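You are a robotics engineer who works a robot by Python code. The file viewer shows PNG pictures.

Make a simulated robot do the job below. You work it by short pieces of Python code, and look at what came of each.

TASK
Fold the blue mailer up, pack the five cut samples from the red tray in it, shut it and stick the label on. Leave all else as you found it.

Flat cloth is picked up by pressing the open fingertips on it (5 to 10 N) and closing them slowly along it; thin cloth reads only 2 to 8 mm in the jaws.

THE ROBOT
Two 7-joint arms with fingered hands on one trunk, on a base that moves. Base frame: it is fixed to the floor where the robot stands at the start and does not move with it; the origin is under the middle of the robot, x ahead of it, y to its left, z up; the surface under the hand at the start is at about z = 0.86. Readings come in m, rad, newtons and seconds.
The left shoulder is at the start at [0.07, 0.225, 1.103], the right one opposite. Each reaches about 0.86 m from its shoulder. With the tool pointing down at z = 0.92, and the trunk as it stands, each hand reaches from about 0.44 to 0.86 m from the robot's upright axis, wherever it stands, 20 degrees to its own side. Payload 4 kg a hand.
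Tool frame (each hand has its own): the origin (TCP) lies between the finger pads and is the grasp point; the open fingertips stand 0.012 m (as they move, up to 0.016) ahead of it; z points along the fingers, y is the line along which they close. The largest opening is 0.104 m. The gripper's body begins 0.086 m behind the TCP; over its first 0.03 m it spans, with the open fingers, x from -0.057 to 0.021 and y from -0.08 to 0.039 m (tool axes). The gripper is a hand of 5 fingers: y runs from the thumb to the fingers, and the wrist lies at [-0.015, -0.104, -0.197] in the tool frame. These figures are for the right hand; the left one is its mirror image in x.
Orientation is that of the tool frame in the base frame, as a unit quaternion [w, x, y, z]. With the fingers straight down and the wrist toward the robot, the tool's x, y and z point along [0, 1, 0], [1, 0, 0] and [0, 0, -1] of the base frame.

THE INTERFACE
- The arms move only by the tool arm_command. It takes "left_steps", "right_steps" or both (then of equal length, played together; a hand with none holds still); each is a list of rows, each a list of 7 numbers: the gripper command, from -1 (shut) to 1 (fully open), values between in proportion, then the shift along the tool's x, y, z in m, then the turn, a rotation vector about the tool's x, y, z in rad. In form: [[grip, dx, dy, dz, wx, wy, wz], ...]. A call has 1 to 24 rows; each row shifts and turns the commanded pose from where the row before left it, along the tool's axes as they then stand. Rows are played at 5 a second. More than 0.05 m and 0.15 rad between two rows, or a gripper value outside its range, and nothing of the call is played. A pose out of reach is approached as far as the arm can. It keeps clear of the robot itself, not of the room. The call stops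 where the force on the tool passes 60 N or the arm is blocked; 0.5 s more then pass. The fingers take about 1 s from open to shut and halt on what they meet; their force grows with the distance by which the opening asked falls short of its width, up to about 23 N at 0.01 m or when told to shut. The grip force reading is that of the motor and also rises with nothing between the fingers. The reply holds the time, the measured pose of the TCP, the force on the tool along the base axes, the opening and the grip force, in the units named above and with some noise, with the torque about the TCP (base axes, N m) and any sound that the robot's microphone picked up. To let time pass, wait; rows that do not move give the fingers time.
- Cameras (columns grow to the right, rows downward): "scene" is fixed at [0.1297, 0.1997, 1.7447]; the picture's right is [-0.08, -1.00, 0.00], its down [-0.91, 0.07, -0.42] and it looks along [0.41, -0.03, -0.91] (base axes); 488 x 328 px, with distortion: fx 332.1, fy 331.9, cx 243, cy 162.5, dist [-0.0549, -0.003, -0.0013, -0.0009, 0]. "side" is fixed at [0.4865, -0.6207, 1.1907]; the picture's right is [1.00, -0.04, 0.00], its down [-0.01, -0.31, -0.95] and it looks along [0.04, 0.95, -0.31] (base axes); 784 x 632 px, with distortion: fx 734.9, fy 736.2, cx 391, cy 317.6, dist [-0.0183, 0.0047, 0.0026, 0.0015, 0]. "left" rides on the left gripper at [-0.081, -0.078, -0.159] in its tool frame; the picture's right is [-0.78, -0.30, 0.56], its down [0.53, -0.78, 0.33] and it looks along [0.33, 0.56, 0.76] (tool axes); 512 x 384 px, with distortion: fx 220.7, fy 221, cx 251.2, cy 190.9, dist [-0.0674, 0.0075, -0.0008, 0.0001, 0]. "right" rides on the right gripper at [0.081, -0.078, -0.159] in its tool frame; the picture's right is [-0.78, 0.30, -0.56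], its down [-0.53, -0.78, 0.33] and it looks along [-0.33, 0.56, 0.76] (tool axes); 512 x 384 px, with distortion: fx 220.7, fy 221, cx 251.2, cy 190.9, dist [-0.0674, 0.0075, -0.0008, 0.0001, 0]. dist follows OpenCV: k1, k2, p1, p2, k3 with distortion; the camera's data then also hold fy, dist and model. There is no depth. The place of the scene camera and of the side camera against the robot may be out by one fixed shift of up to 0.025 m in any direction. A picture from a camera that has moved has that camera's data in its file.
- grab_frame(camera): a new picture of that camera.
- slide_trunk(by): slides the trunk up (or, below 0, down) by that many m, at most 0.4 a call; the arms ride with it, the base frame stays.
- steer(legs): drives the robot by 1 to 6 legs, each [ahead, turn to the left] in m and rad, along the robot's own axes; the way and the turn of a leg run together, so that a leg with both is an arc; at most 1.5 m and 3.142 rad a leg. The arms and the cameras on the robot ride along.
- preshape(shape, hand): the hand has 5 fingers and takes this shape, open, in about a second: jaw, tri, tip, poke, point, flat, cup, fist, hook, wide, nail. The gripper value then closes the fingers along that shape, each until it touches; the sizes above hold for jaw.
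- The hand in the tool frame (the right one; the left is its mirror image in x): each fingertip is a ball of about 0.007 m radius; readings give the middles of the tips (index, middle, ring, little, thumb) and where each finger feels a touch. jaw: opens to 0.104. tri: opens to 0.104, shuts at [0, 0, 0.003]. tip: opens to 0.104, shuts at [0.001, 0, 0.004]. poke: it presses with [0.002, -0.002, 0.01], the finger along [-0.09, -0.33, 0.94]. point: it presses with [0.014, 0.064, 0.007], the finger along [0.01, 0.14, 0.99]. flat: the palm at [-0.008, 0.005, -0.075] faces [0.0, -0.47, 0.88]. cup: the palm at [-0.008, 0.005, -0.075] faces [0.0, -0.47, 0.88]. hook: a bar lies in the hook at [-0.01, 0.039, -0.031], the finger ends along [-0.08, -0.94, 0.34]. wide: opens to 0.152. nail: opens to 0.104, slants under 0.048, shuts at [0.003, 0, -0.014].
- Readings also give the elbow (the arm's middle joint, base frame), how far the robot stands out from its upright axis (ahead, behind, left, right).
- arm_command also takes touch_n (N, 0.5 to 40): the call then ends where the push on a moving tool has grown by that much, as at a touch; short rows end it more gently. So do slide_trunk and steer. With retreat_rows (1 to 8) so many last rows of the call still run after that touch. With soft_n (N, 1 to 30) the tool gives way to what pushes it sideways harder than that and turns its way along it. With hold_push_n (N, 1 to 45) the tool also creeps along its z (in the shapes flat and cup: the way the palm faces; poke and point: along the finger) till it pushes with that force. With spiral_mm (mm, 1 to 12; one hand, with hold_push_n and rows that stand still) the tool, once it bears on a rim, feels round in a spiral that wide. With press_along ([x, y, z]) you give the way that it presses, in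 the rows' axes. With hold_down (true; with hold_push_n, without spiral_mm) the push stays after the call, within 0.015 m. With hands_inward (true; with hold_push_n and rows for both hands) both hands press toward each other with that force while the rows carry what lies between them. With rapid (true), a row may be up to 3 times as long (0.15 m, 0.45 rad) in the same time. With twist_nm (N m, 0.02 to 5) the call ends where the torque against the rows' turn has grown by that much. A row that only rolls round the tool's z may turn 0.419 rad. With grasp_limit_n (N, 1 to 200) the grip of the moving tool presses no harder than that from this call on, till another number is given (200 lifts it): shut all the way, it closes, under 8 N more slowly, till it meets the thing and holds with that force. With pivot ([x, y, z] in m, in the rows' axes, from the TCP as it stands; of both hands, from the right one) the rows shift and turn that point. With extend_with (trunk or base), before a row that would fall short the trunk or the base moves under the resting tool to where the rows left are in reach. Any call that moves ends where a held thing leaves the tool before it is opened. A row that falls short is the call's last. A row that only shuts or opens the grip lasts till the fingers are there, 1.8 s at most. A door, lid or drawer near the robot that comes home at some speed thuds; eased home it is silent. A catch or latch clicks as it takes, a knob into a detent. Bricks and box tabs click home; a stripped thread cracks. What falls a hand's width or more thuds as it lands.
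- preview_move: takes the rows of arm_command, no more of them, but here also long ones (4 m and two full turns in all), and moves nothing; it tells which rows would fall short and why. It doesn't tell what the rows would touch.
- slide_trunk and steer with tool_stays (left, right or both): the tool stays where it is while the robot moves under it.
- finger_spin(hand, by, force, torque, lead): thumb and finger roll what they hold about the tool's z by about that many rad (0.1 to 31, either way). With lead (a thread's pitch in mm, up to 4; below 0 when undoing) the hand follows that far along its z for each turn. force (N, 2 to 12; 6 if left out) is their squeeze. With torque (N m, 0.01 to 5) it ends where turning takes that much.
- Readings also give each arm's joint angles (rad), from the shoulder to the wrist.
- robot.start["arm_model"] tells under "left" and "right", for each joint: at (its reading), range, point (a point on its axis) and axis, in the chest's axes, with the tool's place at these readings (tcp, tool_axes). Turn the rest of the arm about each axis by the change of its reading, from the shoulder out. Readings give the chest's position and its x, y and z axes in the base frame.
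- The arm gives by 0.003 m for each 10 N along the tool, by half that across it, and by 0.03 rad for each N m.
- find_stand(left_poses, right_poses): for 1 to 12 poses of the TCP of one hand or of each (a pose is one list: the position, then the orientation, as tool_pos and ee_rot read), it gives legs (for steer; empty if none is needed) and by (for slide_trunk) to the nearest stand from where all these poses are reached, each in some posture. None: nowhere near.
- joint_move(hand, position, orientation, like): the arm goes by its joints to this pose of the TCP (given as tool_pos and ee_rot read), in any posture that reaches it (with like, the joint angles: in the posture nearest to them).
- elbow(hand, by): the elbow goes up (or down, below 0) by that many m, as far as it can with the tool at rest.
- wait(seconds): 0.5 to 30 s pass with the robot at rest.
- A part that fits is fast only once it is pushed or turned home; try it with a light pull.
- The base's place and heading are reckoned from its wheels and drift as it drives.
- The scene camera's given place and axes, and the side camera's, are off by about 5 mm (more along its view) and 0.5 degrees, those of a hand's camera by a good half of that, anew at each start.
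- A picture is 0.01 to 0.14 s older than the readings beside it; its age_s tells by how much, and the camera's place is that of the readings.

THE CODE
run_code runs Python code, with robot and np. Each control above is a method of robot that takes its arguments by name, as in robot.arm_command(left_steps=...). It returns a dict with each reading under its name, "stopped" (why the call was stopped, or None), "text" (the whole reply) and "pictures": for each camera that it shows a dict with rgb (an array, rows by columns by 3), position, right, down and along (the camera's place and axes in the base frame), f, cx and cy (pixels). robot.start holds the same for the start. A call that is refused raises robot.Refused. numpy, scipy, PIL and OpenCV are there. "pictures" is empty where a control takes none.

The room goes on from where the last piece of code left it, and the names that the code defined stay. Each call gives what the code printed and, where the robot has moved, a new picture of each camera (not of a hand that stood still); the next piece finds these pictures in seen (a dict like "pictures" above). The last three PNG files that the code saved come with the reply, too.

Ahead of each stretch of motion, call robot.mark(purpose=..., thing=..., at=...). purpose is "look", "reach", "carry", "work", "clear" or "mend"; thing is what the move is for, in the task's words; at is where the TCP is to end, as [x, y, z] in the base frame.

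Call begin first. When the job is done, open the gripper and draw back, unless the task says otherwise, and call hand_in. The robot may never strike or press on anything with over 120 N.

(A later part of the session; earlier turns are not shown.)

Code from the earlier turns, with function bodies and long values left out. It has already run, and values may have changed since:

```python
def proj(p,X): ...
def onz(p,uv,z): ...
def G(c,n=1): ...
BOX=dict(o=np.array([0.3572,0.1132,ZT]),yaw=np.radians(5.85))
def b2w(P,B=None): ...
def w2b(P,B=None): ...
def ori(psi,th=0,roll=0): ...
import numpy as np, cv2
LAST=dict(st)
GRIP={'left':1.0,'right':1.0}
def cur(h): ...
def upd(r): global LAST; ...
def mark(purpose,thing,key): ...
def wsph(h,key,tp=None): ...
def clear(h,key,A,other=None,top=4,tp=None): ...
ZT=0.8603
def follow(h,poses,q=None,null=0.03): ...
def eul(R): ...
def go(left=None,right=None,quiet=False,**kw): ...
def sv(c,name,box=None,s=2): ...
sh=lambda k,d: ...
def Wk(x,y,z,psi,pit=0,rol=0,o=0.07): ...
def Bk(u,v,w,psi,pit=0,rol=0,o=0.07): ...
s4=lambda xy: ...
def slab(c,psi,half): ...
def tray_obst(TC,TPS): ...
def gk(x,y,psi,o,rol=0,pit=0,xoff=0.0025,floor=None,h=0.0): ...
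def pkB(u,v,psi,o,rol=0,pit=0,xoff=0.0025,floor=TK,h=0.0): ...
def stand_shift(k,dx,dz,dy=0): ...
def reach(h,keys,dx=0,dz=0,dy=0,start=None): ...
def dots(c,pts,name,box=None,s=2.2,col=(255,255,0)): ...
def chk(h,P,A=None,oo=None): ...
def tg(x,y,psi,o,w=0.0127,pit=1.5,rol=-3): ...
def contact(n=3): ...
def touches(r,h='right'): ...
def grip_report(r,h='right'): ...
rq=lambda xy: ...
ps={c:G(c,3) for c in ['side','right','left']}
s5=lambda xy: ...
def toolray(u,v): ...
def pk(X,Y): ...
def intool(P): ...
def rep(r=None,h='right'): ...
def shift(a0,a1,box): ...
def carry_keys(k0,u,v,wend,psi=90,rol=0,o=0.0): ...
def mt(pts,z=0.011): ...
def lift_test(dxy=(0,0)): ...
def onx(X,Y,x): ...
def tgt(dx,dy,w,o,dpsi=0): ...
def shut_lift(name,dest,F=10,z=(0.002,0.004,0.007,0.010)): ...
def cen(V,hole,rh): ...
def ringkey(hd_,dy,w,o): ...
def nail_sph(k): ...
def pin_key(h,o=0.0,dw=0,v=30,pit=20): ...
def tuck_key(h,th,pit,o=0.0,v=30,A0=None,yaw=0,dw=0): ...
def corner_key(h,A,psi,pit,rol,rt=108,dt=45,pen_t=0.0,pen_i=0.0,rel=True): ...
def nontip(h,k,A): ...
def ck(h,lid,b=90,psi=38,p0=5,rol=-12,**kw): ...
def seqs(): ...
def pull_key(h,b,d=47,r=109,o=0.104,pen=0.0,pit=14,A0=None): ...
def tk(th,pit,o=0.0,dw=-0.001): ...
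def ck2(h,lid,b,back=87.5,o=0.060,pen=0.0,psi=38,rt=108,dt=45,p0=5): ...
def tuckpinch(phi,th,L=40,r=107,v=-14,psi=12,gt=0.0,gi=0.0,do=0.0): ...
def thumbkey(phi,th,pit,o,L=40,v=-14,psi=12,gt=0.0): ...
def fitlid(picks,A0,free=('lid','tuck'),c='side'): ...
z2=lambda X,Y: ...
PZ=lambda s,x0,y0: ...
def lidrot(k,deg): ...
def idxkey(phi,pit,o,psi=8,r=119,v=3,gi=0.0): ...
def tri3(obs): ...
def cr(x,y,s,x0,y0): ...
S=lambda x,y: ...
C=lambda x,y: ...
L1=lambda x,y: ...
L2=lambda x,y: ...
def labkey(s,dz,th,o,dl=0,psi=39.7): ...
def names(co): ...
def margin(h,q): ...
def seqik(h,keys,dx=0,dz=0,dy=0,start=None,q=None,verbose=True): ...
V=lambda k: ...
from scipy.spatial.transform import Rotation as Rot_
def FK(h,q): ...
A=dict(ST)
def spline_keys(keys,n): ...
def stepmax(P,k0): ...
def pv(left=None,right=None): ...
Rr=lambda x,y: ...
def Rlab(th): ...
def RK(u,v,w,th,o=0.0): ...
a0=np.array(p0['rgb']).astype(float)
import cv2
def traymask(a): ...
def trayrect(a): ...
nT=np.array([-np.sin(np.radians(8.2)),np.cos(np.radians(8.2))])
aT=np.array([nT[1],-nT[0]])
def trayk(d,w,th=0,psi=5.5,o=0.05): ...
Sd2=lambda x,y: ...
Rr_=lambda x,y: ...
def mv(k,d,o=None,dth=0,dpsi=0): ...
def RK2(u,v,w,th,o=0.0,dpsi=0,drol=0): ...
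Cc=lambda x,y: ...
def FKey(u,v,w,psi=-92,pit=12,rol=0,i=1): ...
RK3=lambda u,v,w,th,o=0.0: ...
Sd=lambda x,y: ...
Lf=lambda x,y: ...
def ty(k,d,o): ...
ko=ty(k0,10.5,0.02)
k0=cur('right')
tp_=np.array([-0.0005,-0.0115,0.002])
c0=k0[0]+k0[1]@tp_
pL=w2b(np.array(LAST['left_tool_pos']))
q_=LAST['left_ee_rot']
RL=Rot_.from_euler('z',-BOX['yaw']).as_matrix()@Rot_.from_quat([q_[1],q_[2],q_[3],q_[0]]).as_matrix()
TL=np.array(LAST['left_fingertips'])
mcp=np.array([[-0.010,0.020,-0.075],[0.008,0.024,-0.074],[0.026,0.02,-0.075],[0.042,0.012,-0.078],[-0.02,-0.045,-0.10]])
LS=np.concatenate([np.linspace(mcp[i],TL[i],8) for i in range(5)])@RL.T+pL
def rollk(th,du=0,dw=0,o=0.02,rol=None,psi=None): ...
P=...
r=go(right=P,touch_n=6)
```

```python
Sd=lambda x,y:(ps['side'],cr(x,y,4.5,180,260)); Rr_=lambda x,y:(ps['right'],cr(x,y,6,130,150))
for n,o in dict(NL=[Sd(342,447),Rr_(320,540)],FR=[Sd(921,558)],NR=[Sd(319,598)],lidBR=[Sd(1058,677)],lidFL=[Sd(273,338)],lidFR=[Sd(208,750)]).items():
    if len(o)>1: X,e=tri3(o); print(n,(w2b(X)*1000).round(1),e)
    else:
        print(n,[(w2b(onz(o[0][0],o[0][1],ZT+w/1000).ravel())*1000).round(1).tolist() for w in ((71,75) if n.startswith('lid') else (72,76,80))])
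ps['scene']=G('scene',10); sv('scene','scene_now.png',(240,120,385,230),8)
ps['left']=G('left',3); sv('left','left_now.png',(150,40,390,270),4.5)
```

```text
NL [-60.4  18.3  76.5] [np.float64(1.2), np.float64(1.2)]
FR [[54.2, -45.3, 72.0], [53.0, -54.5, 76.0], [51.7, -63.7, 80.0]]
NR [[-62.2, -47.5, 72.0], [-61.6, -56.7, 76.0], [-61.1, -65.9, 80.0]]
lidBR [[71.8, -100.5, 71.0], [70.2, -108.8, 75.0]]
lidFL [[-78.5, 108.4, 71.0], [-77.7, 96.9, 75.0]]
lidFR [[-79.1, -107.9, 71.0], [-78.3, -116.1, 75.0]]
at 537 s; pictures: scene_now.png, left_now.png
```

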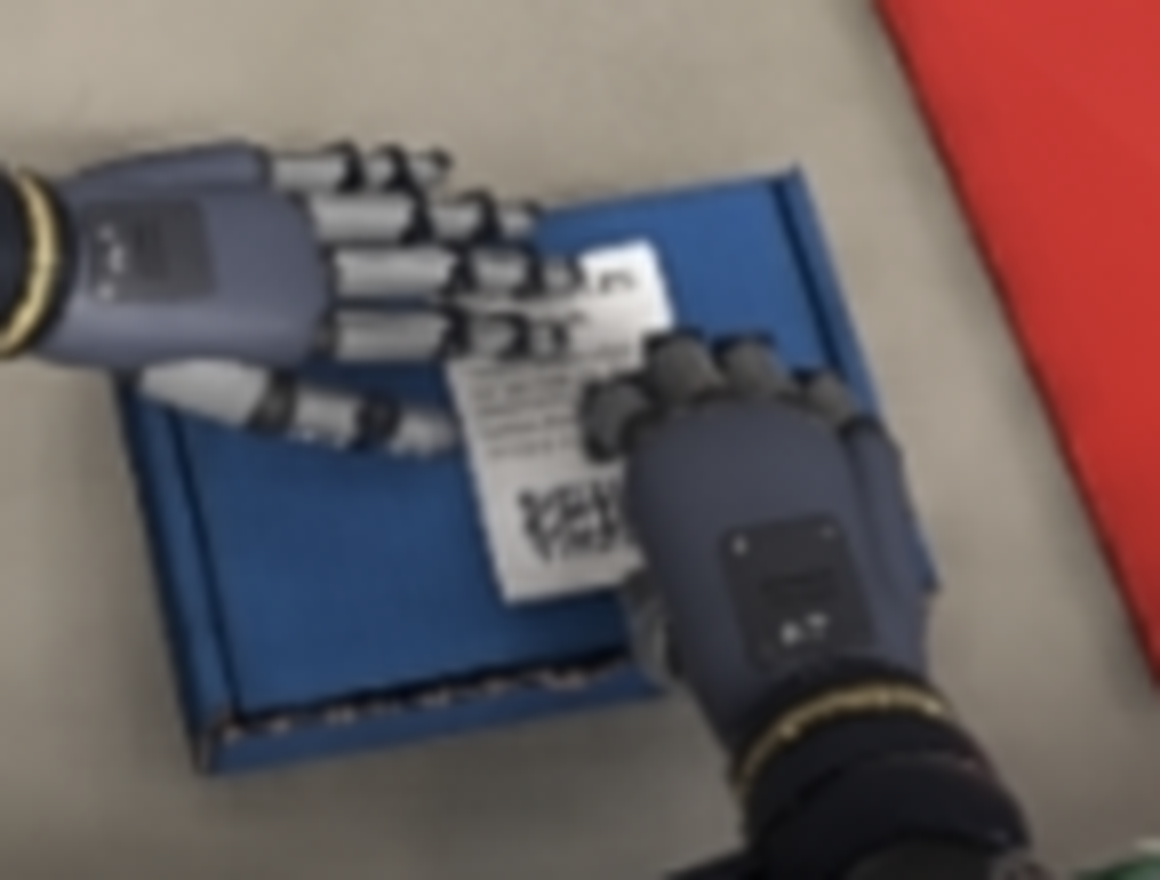

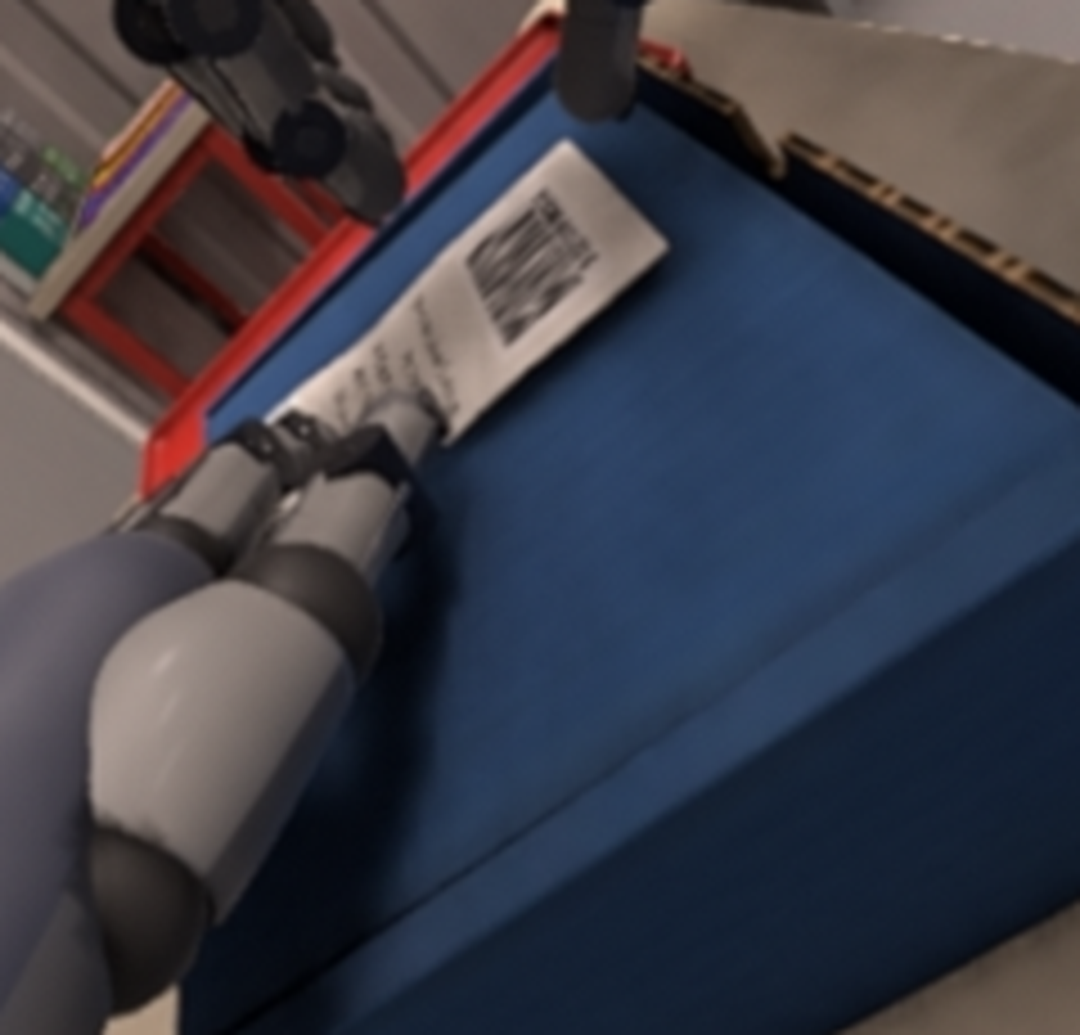

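```python
TC2=np.array([0.5112,-0.2674])
def thk2(d,w,a=-8,psi=-15,th=24,o=0.032):
    p=TC2+d/1000*nT+a/1000*aT; R=Wk(0,0,0,psi,th,0,o)[1]; return (w2b(np.array([p[0],p[1],ZT+w/1000]))-R@np.array([0,-0.0239,0.0031]),R,o)
k0=cur('right'); kT=thk2(70,48)
PR=spline_keys([k0,mv(k0,(-8,-45,16),dpsi=-3),mv(k0,(15,-135,8),dpsi=-12),kT],11)
print(pv(right=PR+[thk2(72,15),thk2(118,15,-13),thk2(112,80)]),follow('right',PR+[thk2(72,15),thk2(118,15,-13)])[-1][0].round(2))
for k in PR[::2]+[thk2(118,15,-13)]: print((k[0]*1000).round(0),clear('right',k,A,top=2))
LU,LV=-4.0,-20.7
def lidw(u): return 75.3-(71.5-u)*0.031
def WK(u,o,dw=0,psi=-84.6,pit=0.5,rol=9,dv=0):
    R=ori(psi,pit,rol); ci=np.array([-0.0092,0.0075+o/2,0.0115]); ct=np.array([-0.0044,-0.0105-o/2,0.0122]); m=(ci+ct)/2
    return (np.array([u,LV+dv,lidw(u)+dw])/1000-R@m,R,o)
for o in (0.003,0.046):
    k=WK(48,o); print([( (k[0]+k[1]@np.array(c))*1000).round(1).tolist() for c in ([-0.0092,0.0075+o/2,0.0115],[-0.0044,-0.0105-o/2,0.0122],[0.008,0.0075+o/2,0.0115])])
kl0=(cur('left')[0],cur('left')[1],0.104); kW=WK(44,0.003,24); kW=(kW[0],kW[1],0.104)
PL=spline_keys([kl0,mv(kl0,(0,-2,34)),kW],11)
print(stepmax(PL,kl0),pv(left=PL+[WK(44,0.003),WK(-56,0.003),WK(-56,0.046),WK(48,0.046)]))
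for kl,kr in zip(PL,PR):
    T=kl[0]+TL@kl[1].T; Cs,Rs,Ts=wsph('right',kr); print((T[1]*1000).round(0),'low %.0f'%(T[:,2].min()*1000),'to right %.0f'%(1000*(np.linalg.norm(Cs[:,None]-T[None],axis=2)-np.array(Rs)[:,None]).min()-8))
```

```text
every row is in reach [-0.11  0.35 -0.52  1.82  2.4   1.01 -1.89]
[-57. -37. 113.] front/thumb3 17 lid/thumb3 20
[-60. -82. 124.] front/thumb3 28 lid/thumb3 31
[ -46. -138.  119.] topR/thumb3 24 outR/thumb3 24
[ -15. -185.  100.] outR/thumb2 51 outR/thumb3 51
[  22. -216.   79.] tray/thumb3 44 table/thumb3 57
[  53. -237.   61.] tray/thumb3 30 table/thumb3 39
[  46. -189.   28.] table/thumb3 6 tray/middle3 11
[[46.6, -31.4, 74.6], [49.4, -10.0, 74.5], [63.5, -29.8, 77.3]]
[[48.6, -52.8, 74.8], [47.4, 11.4, 74.3], [65.5, -51.2, 77.5]]
(np.float64(0.01612085227940005), 0.04465603187080769) every row is in reach
[ 42. -26.  75.] low 75 to right 52
[ 42. -26.  86.] low 86 to right 60
[ 42. -28.  99.] low 99 to right 73
[ 43. -34. 109.] low 109 to right 87
[ 46. -43. 118.] low 118 to right 97
[ 49. -56. 123.] low 123 to right 104
[ 52. -71. 127.] low 127 to right 103
[ 56. -87. 130.] low 130 to right 95
[  60. -102.  131.] low 131 to right 74
[  63. -116.  133.] low 133 to right 55
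[  65. -127.  134.] low 134 to right 39
at 537 s; pictures: scene, side
```

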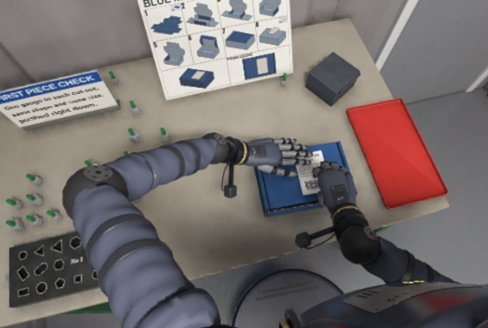

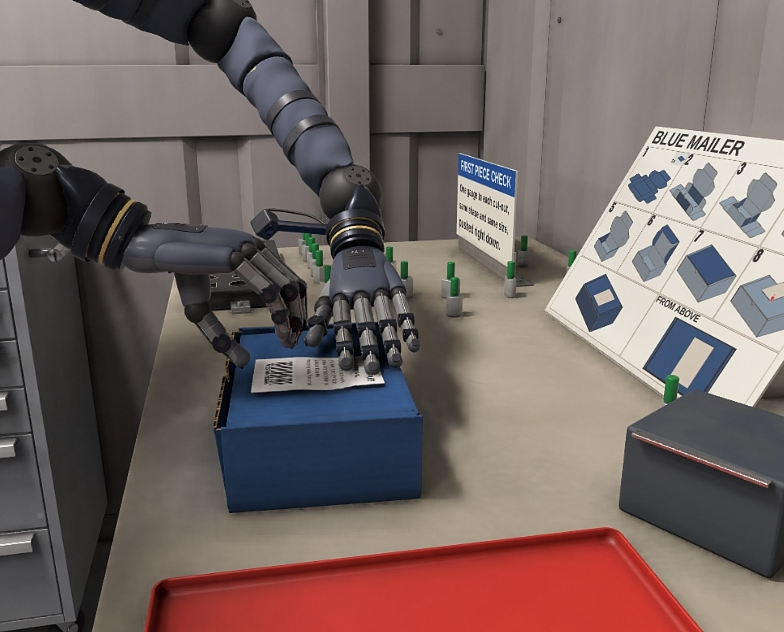

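```python
lab=np.array([b2w(np.array([u,v,0.074])) for u in (-0.062,0.054) for v in (0.018,-0.06)]); print(proj(ps['side'],lab).round(0).tolist())
def occl(k):
    Cs,Rs,Ts=wsph('right',k); W_w=np.array([b2w(c) for c in Cs]); uv=proj(ps['side'],W_w); d=np.linalg.norm(W_w-ps['side']['position'],axis=1); rp_=735*np.array(Rs)/d
    dx=np.maximum(0,np.maximum(250-uv[:,0],uv[:,0]-386)); dy=np.maximum(0,np.maximum(354-uv[:,1],uv[:,1]-396)); return (np.hypot(dx,dy)-rp_).min().round(0)
for a_,w_ in [(-8,48),(-8,30),(-60,48),(-100,60),(-120,70)]: print(a_,w_,occl(thk2(70,w_,a_)))
```

```text
[[253.0, 363.0], [250.0, 396.0], [375.0, 356.0], [386.0, 388.0]]
-8 48 -32.0
-8 30 -29.0
-60 48 -27.0
-100 60 -22.0
-120 70 -15.0
at 537 s; pictures: none, as the robot has not moved
```

```python
k0=cur('right'); kT=thk2(73,16.5)
PR=spline_keys([k0,mv(k0,(-8,-45,16),dpsi=-3),mv(k0,(15,-135,8),dpsi=-12),thk2(71,48),kT],14)
print(pv(right=PR),stepmax(PR,k0))
mark('mend','red tray',kT)
r=go(right=PR); rep(r,'right')
ps['side']=G('side',3); sv('side','side_now.png',(300,430,560,630),4.5)
ps['right']=G('right',3); sv('right','right_now.png',(130,150,330,340),5.5)
```

```text
every row is in reach (np.float64(0.031221960735551054), 0.0457116593429365)
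t 539.8 stopped: None
right tcp [  52.7 -234.2   28.9] err [ 0.3 -0.3 -0.2] rot err 0.005 F [0.1 0.9 0.8] open 0.0317 ff 0.0 
    thumb [  33.4 -227.    16.4] index [  76.1 -236.7   34.9] q [-0.11  0.46 -0.48  1.83  2.5   0.96 -1.88] elbow [ 0.09 -0.35  1.07]
   | left_still pressing with: 14
   | left_touch: [[-0.0123, 0.0944, -0.0184], [0.0104, 0.105, -0.0152], -, -, -]
   | right joints allow a turn about the tool's z of: [1.222, -5.411]
   | stops so far: 1, the hardest at 60 N
TCP [  52.7 -234.2   28.9] open 0.0317 ff 0.0 F [0.0, 0.9, 0.8] mean None None
  i tip [ 5.9 23.2  3.7] w34.9
  t tip [  0.  -23.9   3.1] w16.4
at 540 s; pictures: scene, right, side, side_now.png, right_now.png
```

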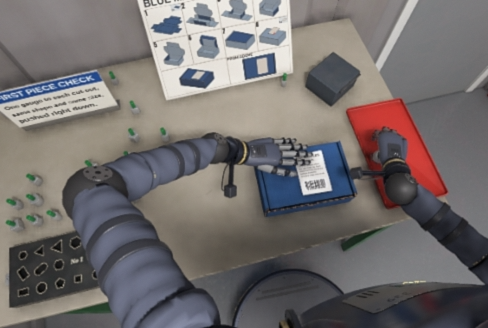

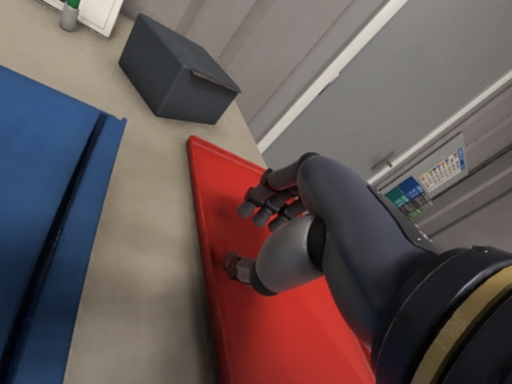

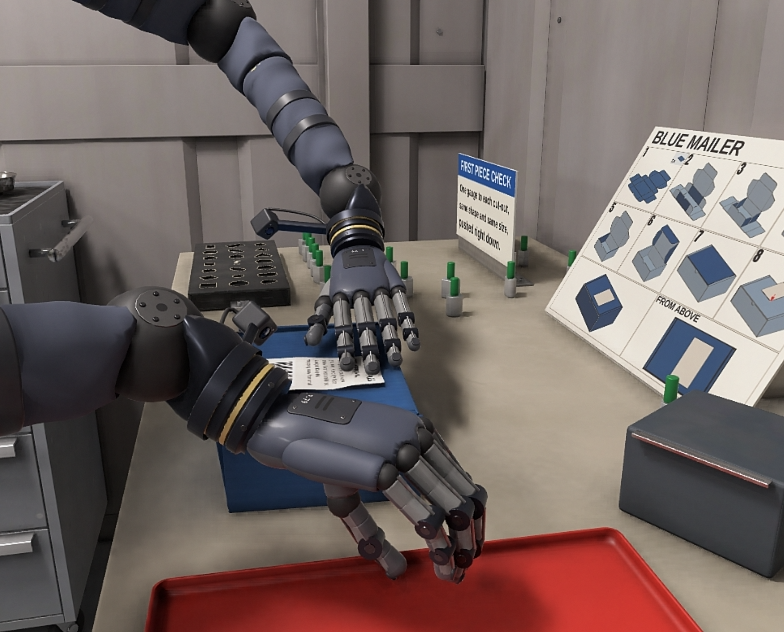

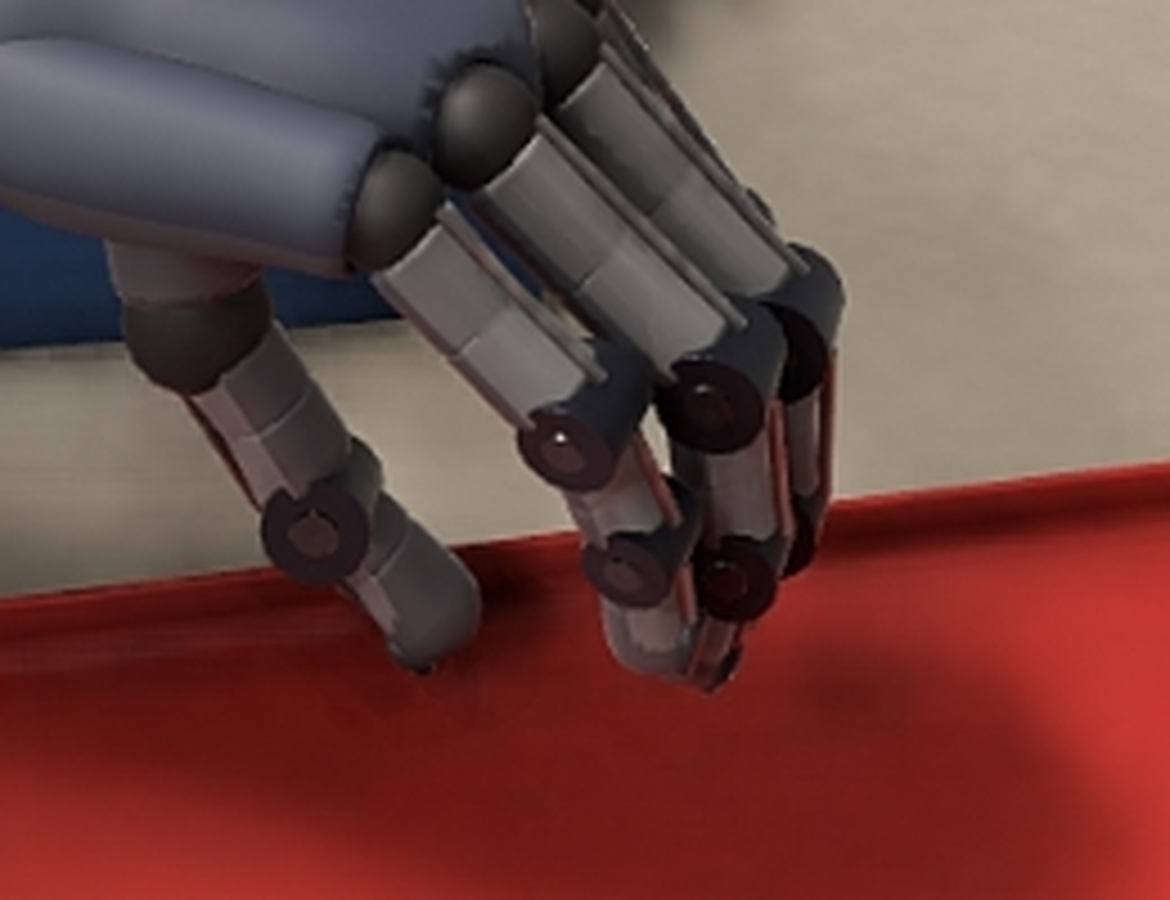

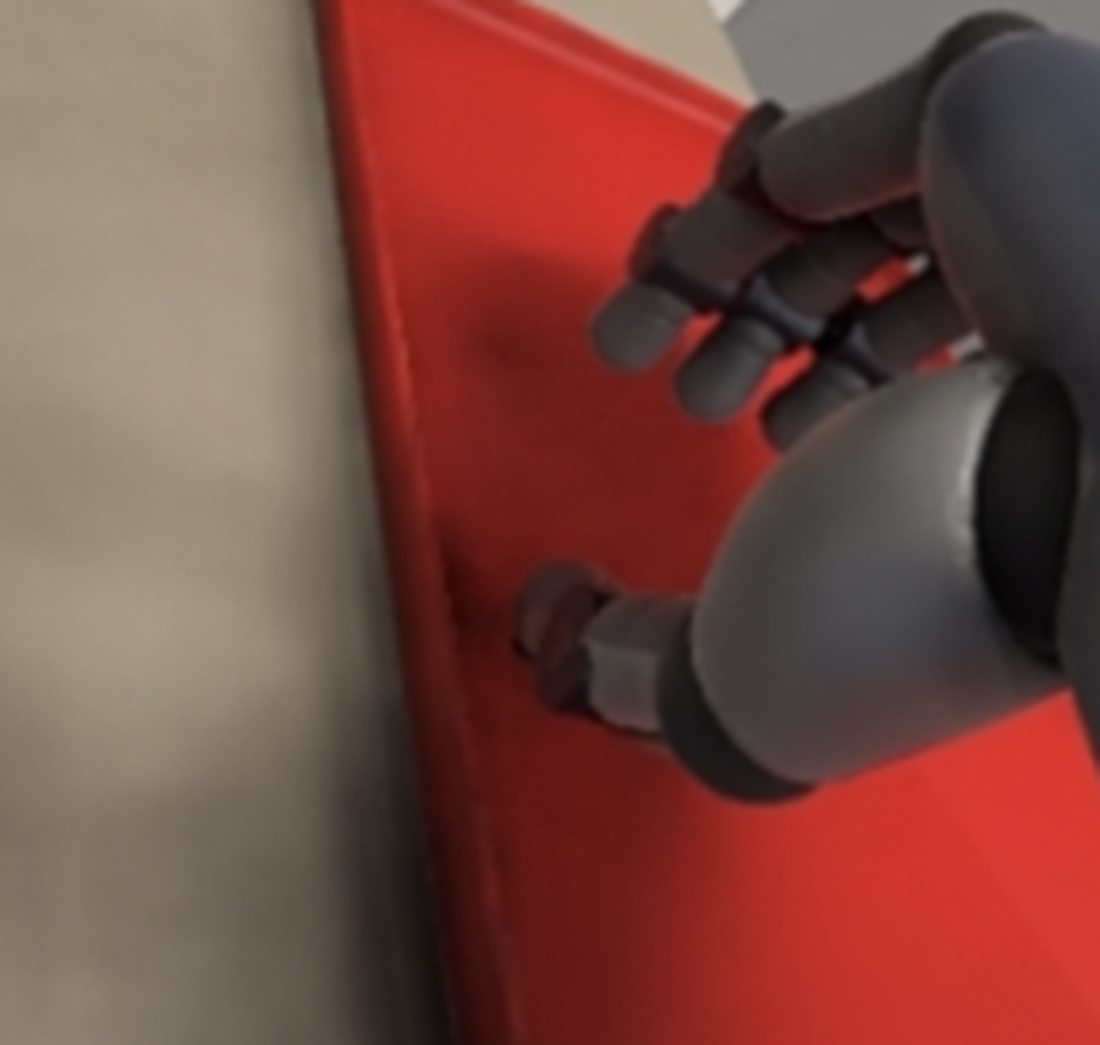

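```python
P=[thk2(d,w,a) for d,w,a in [(80,15,-5),(87,14.5,-3),(95,14.5,-4),(103,14.5,-5),(110,14.5,-6),(116,14.5,-7)]]
mark('mend','red tray',P[-1])
r=go(right=P); rep(r,'right')
ps['scene']=G('scene',10); a1=np.array(ps['scene']['rgb']).astype(float)
def trayrect(a):
    m=traymask(a); m[:, :325]=0; m[230:]=0; m[:80]=0
    ys,xs=np.nonzero(m); W_w=onz(ps['scene'],np.c_[xs,ys].astype(float),ZT+0.012)[:,:2]
    (cx,cy),(w_,h_),ang=cv2.minAreaRect((W_w*1000).astype(np.float32)); return cx,cy,w_,h_,ang
print(np.round(trayrect(a0),1)); print(np.round(trayrect(a1),1))
```

```text
t 541.5 stopped: None
right tcp [  53.7 -190.3   28.8] err [2.1 0.6 1.7] rot err 0.007 F [ 0.1 -1.5 -0.5] open 0.0328 ff 0.1 
    thumb [  32.8 -183.    15.7] index [  77.  -192.8   34.8] q [-0.09  0.35 -0.53  1.81  2.42  1.01 -1.9 ] elbow [ 0.09 -0.32  1.05]
   | left_still pressing with: 14
   | left_touch: [[-0.0115, 0.095, -0.0188], [0.011, 0.1054, -0.0161], -, -, -]
   | right_touch: [-, -, -, -, [0.0054, -0.0284, 0.0035]]
   | right joints allow a turn about the tool's z of: [1.047, -0.698]
   | stops so far: 1, the hardest at 60 N
TCP [  53.7 -190.3   28.8] open 0.0328 ff 0.1 F [0.3, -1.5, -0.5] mean None None
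  i tip [ 5.9 23.2  3.7] w34.8
  t tip [ -0.5 -25.5   3. ] w15.7 touch [  5.4 -28.4   3.5] w14.1 ang 15 r6.6
[ 501.3 -239.5  329.1  192.1    9.9]
[ 504.  -234.9  330.4  190.9    9.5]
at 542 s; pictures: scene, right, side
```

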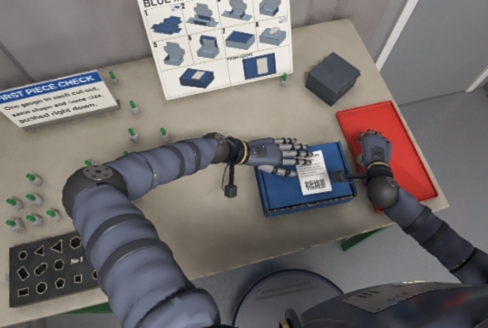

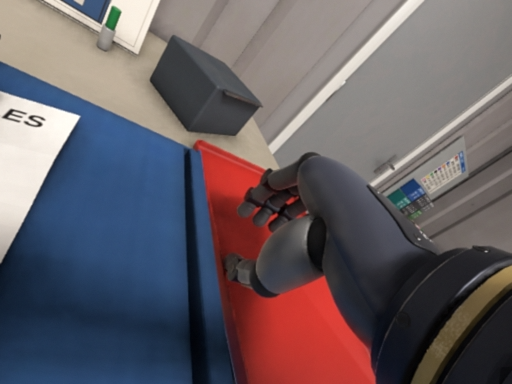

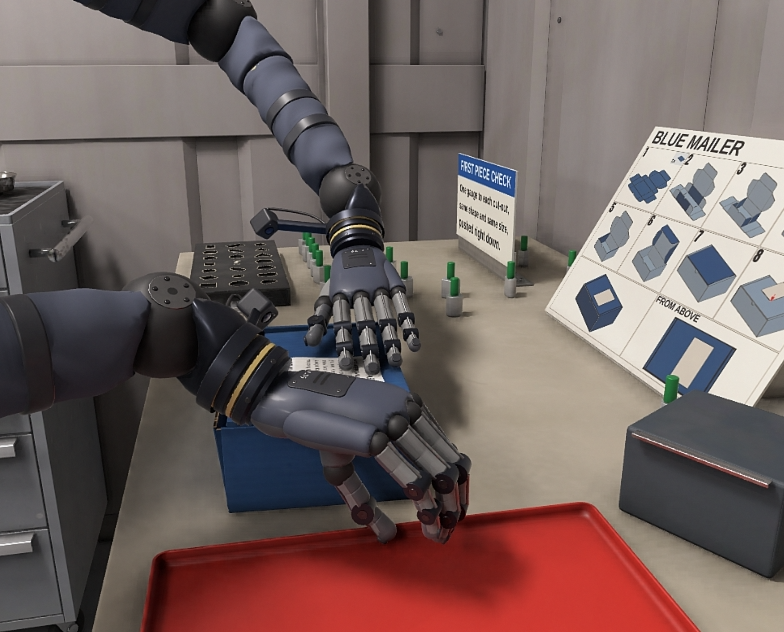

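```python
k0=cur('right')
for kr in [Bk(-110,-230,110,-12,35,0,0.104),Bk(-130,-230,110,-12,35,0,0.104),Bk(-120,-260,90,-15,30,0,0.104),Bk(-100,-260,80,-20,26,0,0.104),Bk(-130,-260,110,-15,28,0,0.104)]:
    PR=spline_keys([k0,mv(k0,(-3,-10,26)),mv(k0,(-60,-35,62),0.07),kr],11)
    print(kr[0],occl(kr),follow('right',PR)[-1][0].round(2),clear('right',kr,A,top=2),pv(right=PR))
```

```text
[-0.11 -0.23  0.11] 10.0 [-0.72  0.7  -0.44  2.29  1.96  0.93 -1.52] tray/thumb3 62 table/thumb3 66 every row is in reach
[-0.13 -0.23  0.11] 34.0 [-0.78  0.72 -0.45  2.3   1.88  0.95 -1.45] table/thumb3 69 tray/thumb3 73 every row is in reach
[-0.12 -0.26  0.09] 61.0 [-0.76  0.74 -0.37  2.27  2.08  0.94 -1.5 ] table/thumb3 52 tray/thumb3 57 every row is in reach
[-0.1  -0.26  0.08] 41.0 [-0.64  0.67 -0.38  2.26  2.26  1.01 -1.66] tray/thumb3 39 table/thumb3 45 every row is in reach
[-0.13 -0.26  0.11] 58.0 [-0.81  0.8  -0.35  2.37  2.16  0.99 -1.55] table/thumb3 76 tray/thumb3 80 every row is in reach
at 542 s; pictures: scene, side
```

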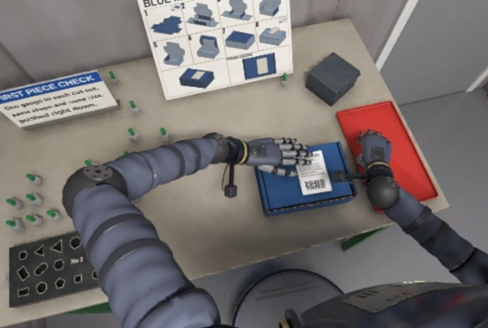

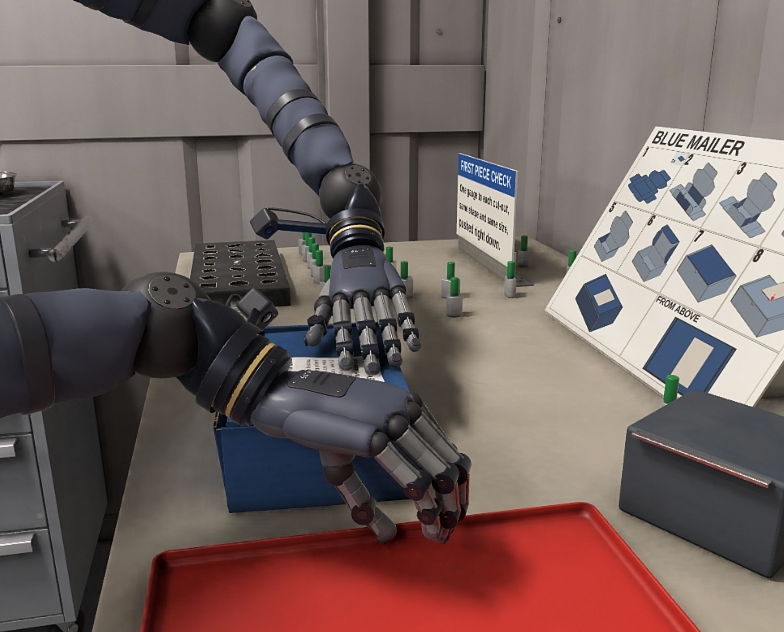

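```python
kr=Bk(-110,-260,110,-15,28,0,0.104)
PR=spline_keys([k0,mv(k0,(-3,-10,26)),mv(k0,(-60,-40,62),0.07),kr],11)
kl0=(cur('left')[0],cur('left')[1],0.104); kW=WK(44,0.003,24,dv=18); kW=(kW[0],kW[1],0.104)
PL=spline_keys([kl0,mv(kl0,(0,-1,34)),kW],11)
t=pv(left=PL,right=PR); print(t,stepmax(PL,kl0),stepmax(PR,k0),kl0[0])
mark('clear','red tray',kr)
r=go(left=PL,right=PR)
ps['side']=G('side',4); sv('side','side_now.png',(200,300,440,440),5)
mark('reach','label',kW)
r=robot.preshape(shape='jaw',hand='left'); upd(r); GRIP['left']=1.0; print(r['left_fingertips'],r['left_contact_force'],cur('left')[0],w2b(np.array(r['left_tool_pos'])))
ps['left']=G('left',3); sv('left','left_now.png',(180,90,420,320),4.5)
```

```text
every row is in reach (np.float64(0.01424949404108366), 0.04578533413204846) (np.float64(0.024716785988692), 0.02679496057431112) [0.038  0.0743 0.0218]
t 544.9 stopped: None
left tcp [ 50.2  -4.3 113.5] err [ 1.2 -0.6  2.3] rot err 0.007 F [0.6 0.1 0.4] open 0.096 ff 0.1 
    thumb [  7.4 -64.9 155.4] index [  44.9 -101.3  136.8] q [ 1.76  0.13 -2.51  1.66 -0.24 -0.04  1.8 ] elbow [0.37 0.3  1.42]
right tcp [-110.5 -261.1  109.5] err [-0.5 -1.1 -0.5] rot err 0.006 F [-0.1 -0.8 -0.4] open 0.1006 ff 0.1 
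    thumb [-160.8 -247.4   79.4] index [ -57.4 -268.   133.2] q [-0.78  0.73 -0.29  2.35  2.24  0.92 -1.66] elbow [-0.05 -0.44  1.18]
   | left joints allow a turn about the tool's z of: [2.618, -3.142]
   | right joints allow a turn about the tool's z of: [1.396, -2.618]
   | stops so far: 1, the hardest at 60 N
[[-0.006, 0.0594, 0.0023], [0.0111, 0.0629, 0.003], [0.0282, 0.0668, -0.0018], [0.044, 0.0595, -0.0207], [-0.0087, -0.0527, 0.0039]] [-1.0, 0.0, 0.2] [ 0.049  -0.0036  0.1112] [ 0.0502 -0.0045  0.1133]
at 546 s; pictures: scene, right, left, side, side_now.png, left_now.png
```

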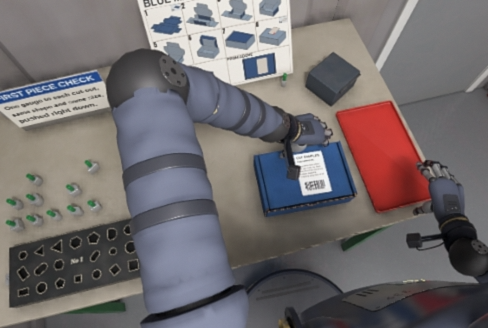

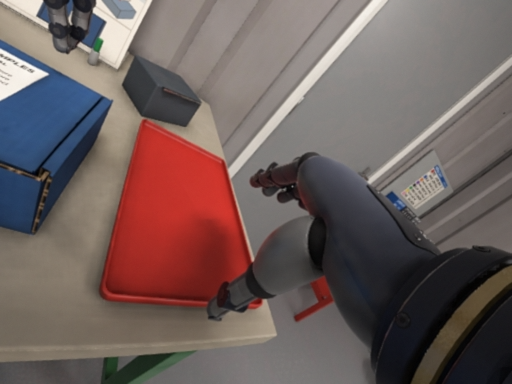

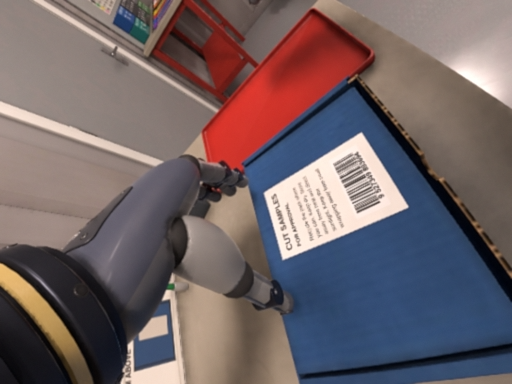

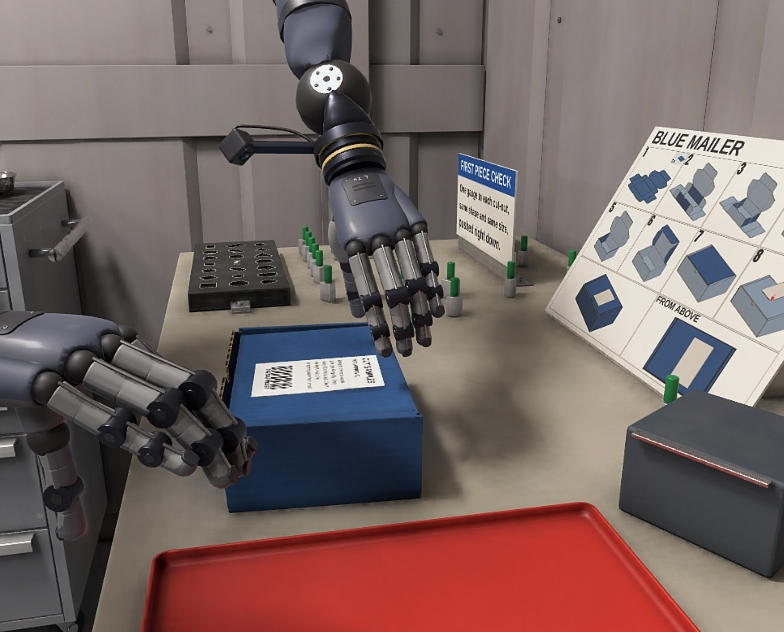

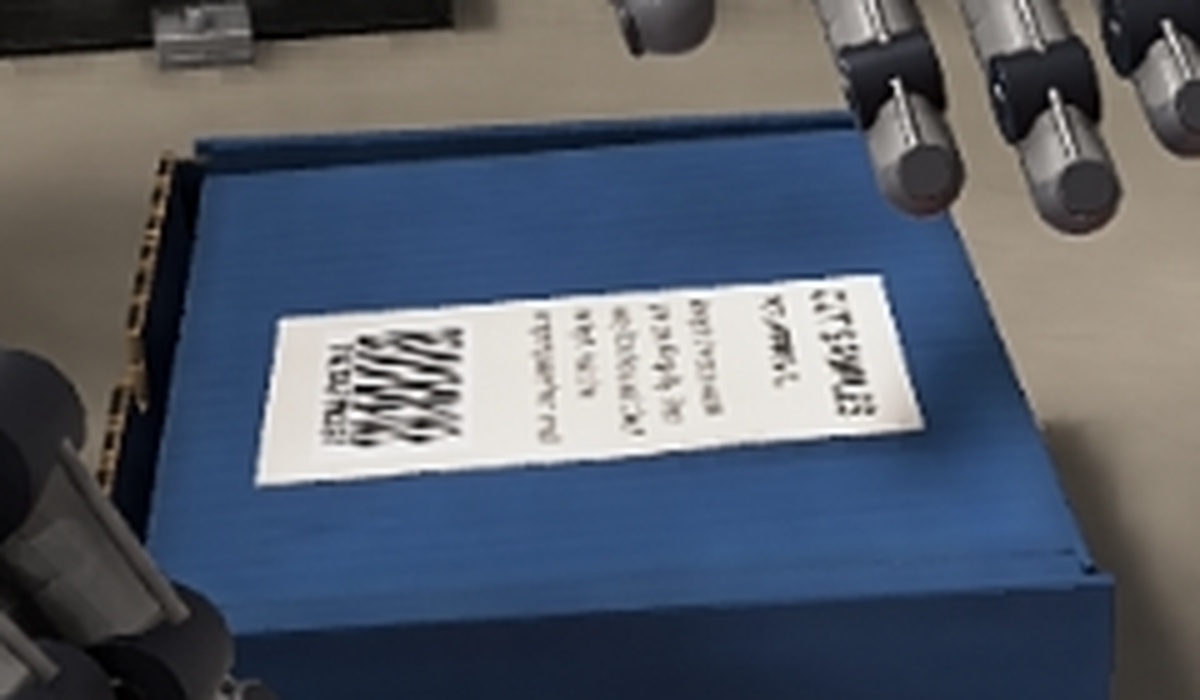

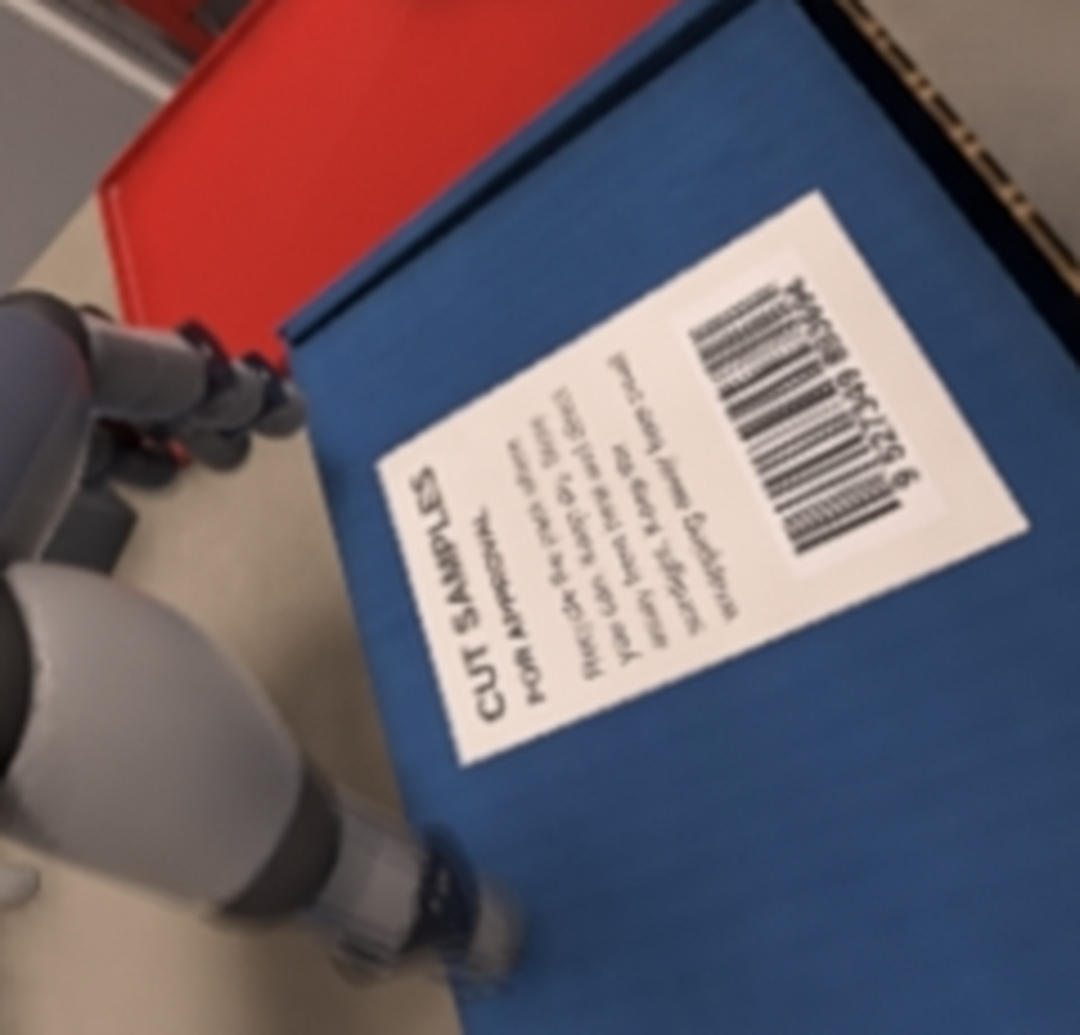

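```python
Sd=lambda x,y:(ps['side'],cr(x,y,5,200,300)); Lf=lambda x,y:(ps['left'],cr(x,y,4.5,180,90))
LB={}
for n,o in dict(FL=[Sd(882,274),Lf(463,768)],FR=[Sd(926,429),Lf(374,462)],NL=[Sd(279,318),Lf(1031,527)],NR=[Sd(254,487),Lf(818,188)]).items():
    X,e=tri3(o); LB[n]=w2b(X)*1000; print(n,LB[n].round(1),e)
LU,LV=np.mean([LB[n][:2] for n in LB],0); print(LU,LV)
PA=spline_keys([(cur('left')[0],cur('left')[1],0.104),WK(44,0.045,14,dv=7),WK(45,0.004,4)],6)
mark('work','label',WK(-55,0.004))
r=go(left=PA,quiet=True)
down=[float(x) for x in PA[-1][1].T@np.array([0,0,-1.0])]
P=[WK(45,0.004,1),WK(45,0.004,0),WK(45,0.004,0),WK(45,0.004,0)]+[WK(u,0.004,0) for u in np.linspace(45,-55,12)[1:]]
r=go(left=P,hold_push_n=9,press_along=down); rep(r,'left'); print(cur('left')[0]*1000,P[-1][0]*1000)
ps['side']=G('side',4); sv('side','side_now.png',(200,300,440,440),5)
ps['left']=G('left',3); sv('left','left_now.png',(140,90,380,320),4.5)
```

```text
FL [54.6 16.5 76. ] [np.float64(0.1), np.float64(0.1)]
FR [ 53.  -60.1  76.9] [np.float64(0.4), np.float64(0.4)]
NL [-59.4  18.7  72.9] [np.float64(0.5), np.float64(0.5)]
NR [-61.4 -57.4  72.2] [np.float64(0.5), np.float64(0.5)]
-3.3184473396057044 -20.587748347201327
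t 551.3 stopped: None
left tcp [-45.5 -23.2  85. ] err [ 4.5 -1.7  5.1] rot err 0.017 F [4.7 2.  9.8] open 0.0027 ff 0.0 
    thumb [-46.1 -13.7  83. ] index [-50.7 -32.4  79.9] q [ 1.71  0.04 -2.55  1.9  -0.15 -0.38  1.74] elbow [0.37 0.27 1.4 ]
   | left_touch: [[-0.0107, 0.0084, 0.011], -, -, -, -]
   | left joints allow a turn about the tool's z of: [2.269, -2.618]
   | stops so far: 1, the hardest at 60 N
TCP [-45.5 -23.2  85. ] open 0.0027 ff 0.0 F [4.5, 2.5, 9.8] mean None None
  i tip [-6.9  8.5  4.2] w79.9 touch [-10.7   8.4  11. ] w72.6 ang 70 r7.8
  t tip [ 0.1 -9.5  1.9] w83.0
[-50.0296 -21.5207  79.904 ] [-50.0296 -21.5207  84.1588]
at 551 s; pictures: scene, left, side, side_now.png, left_now.png
```

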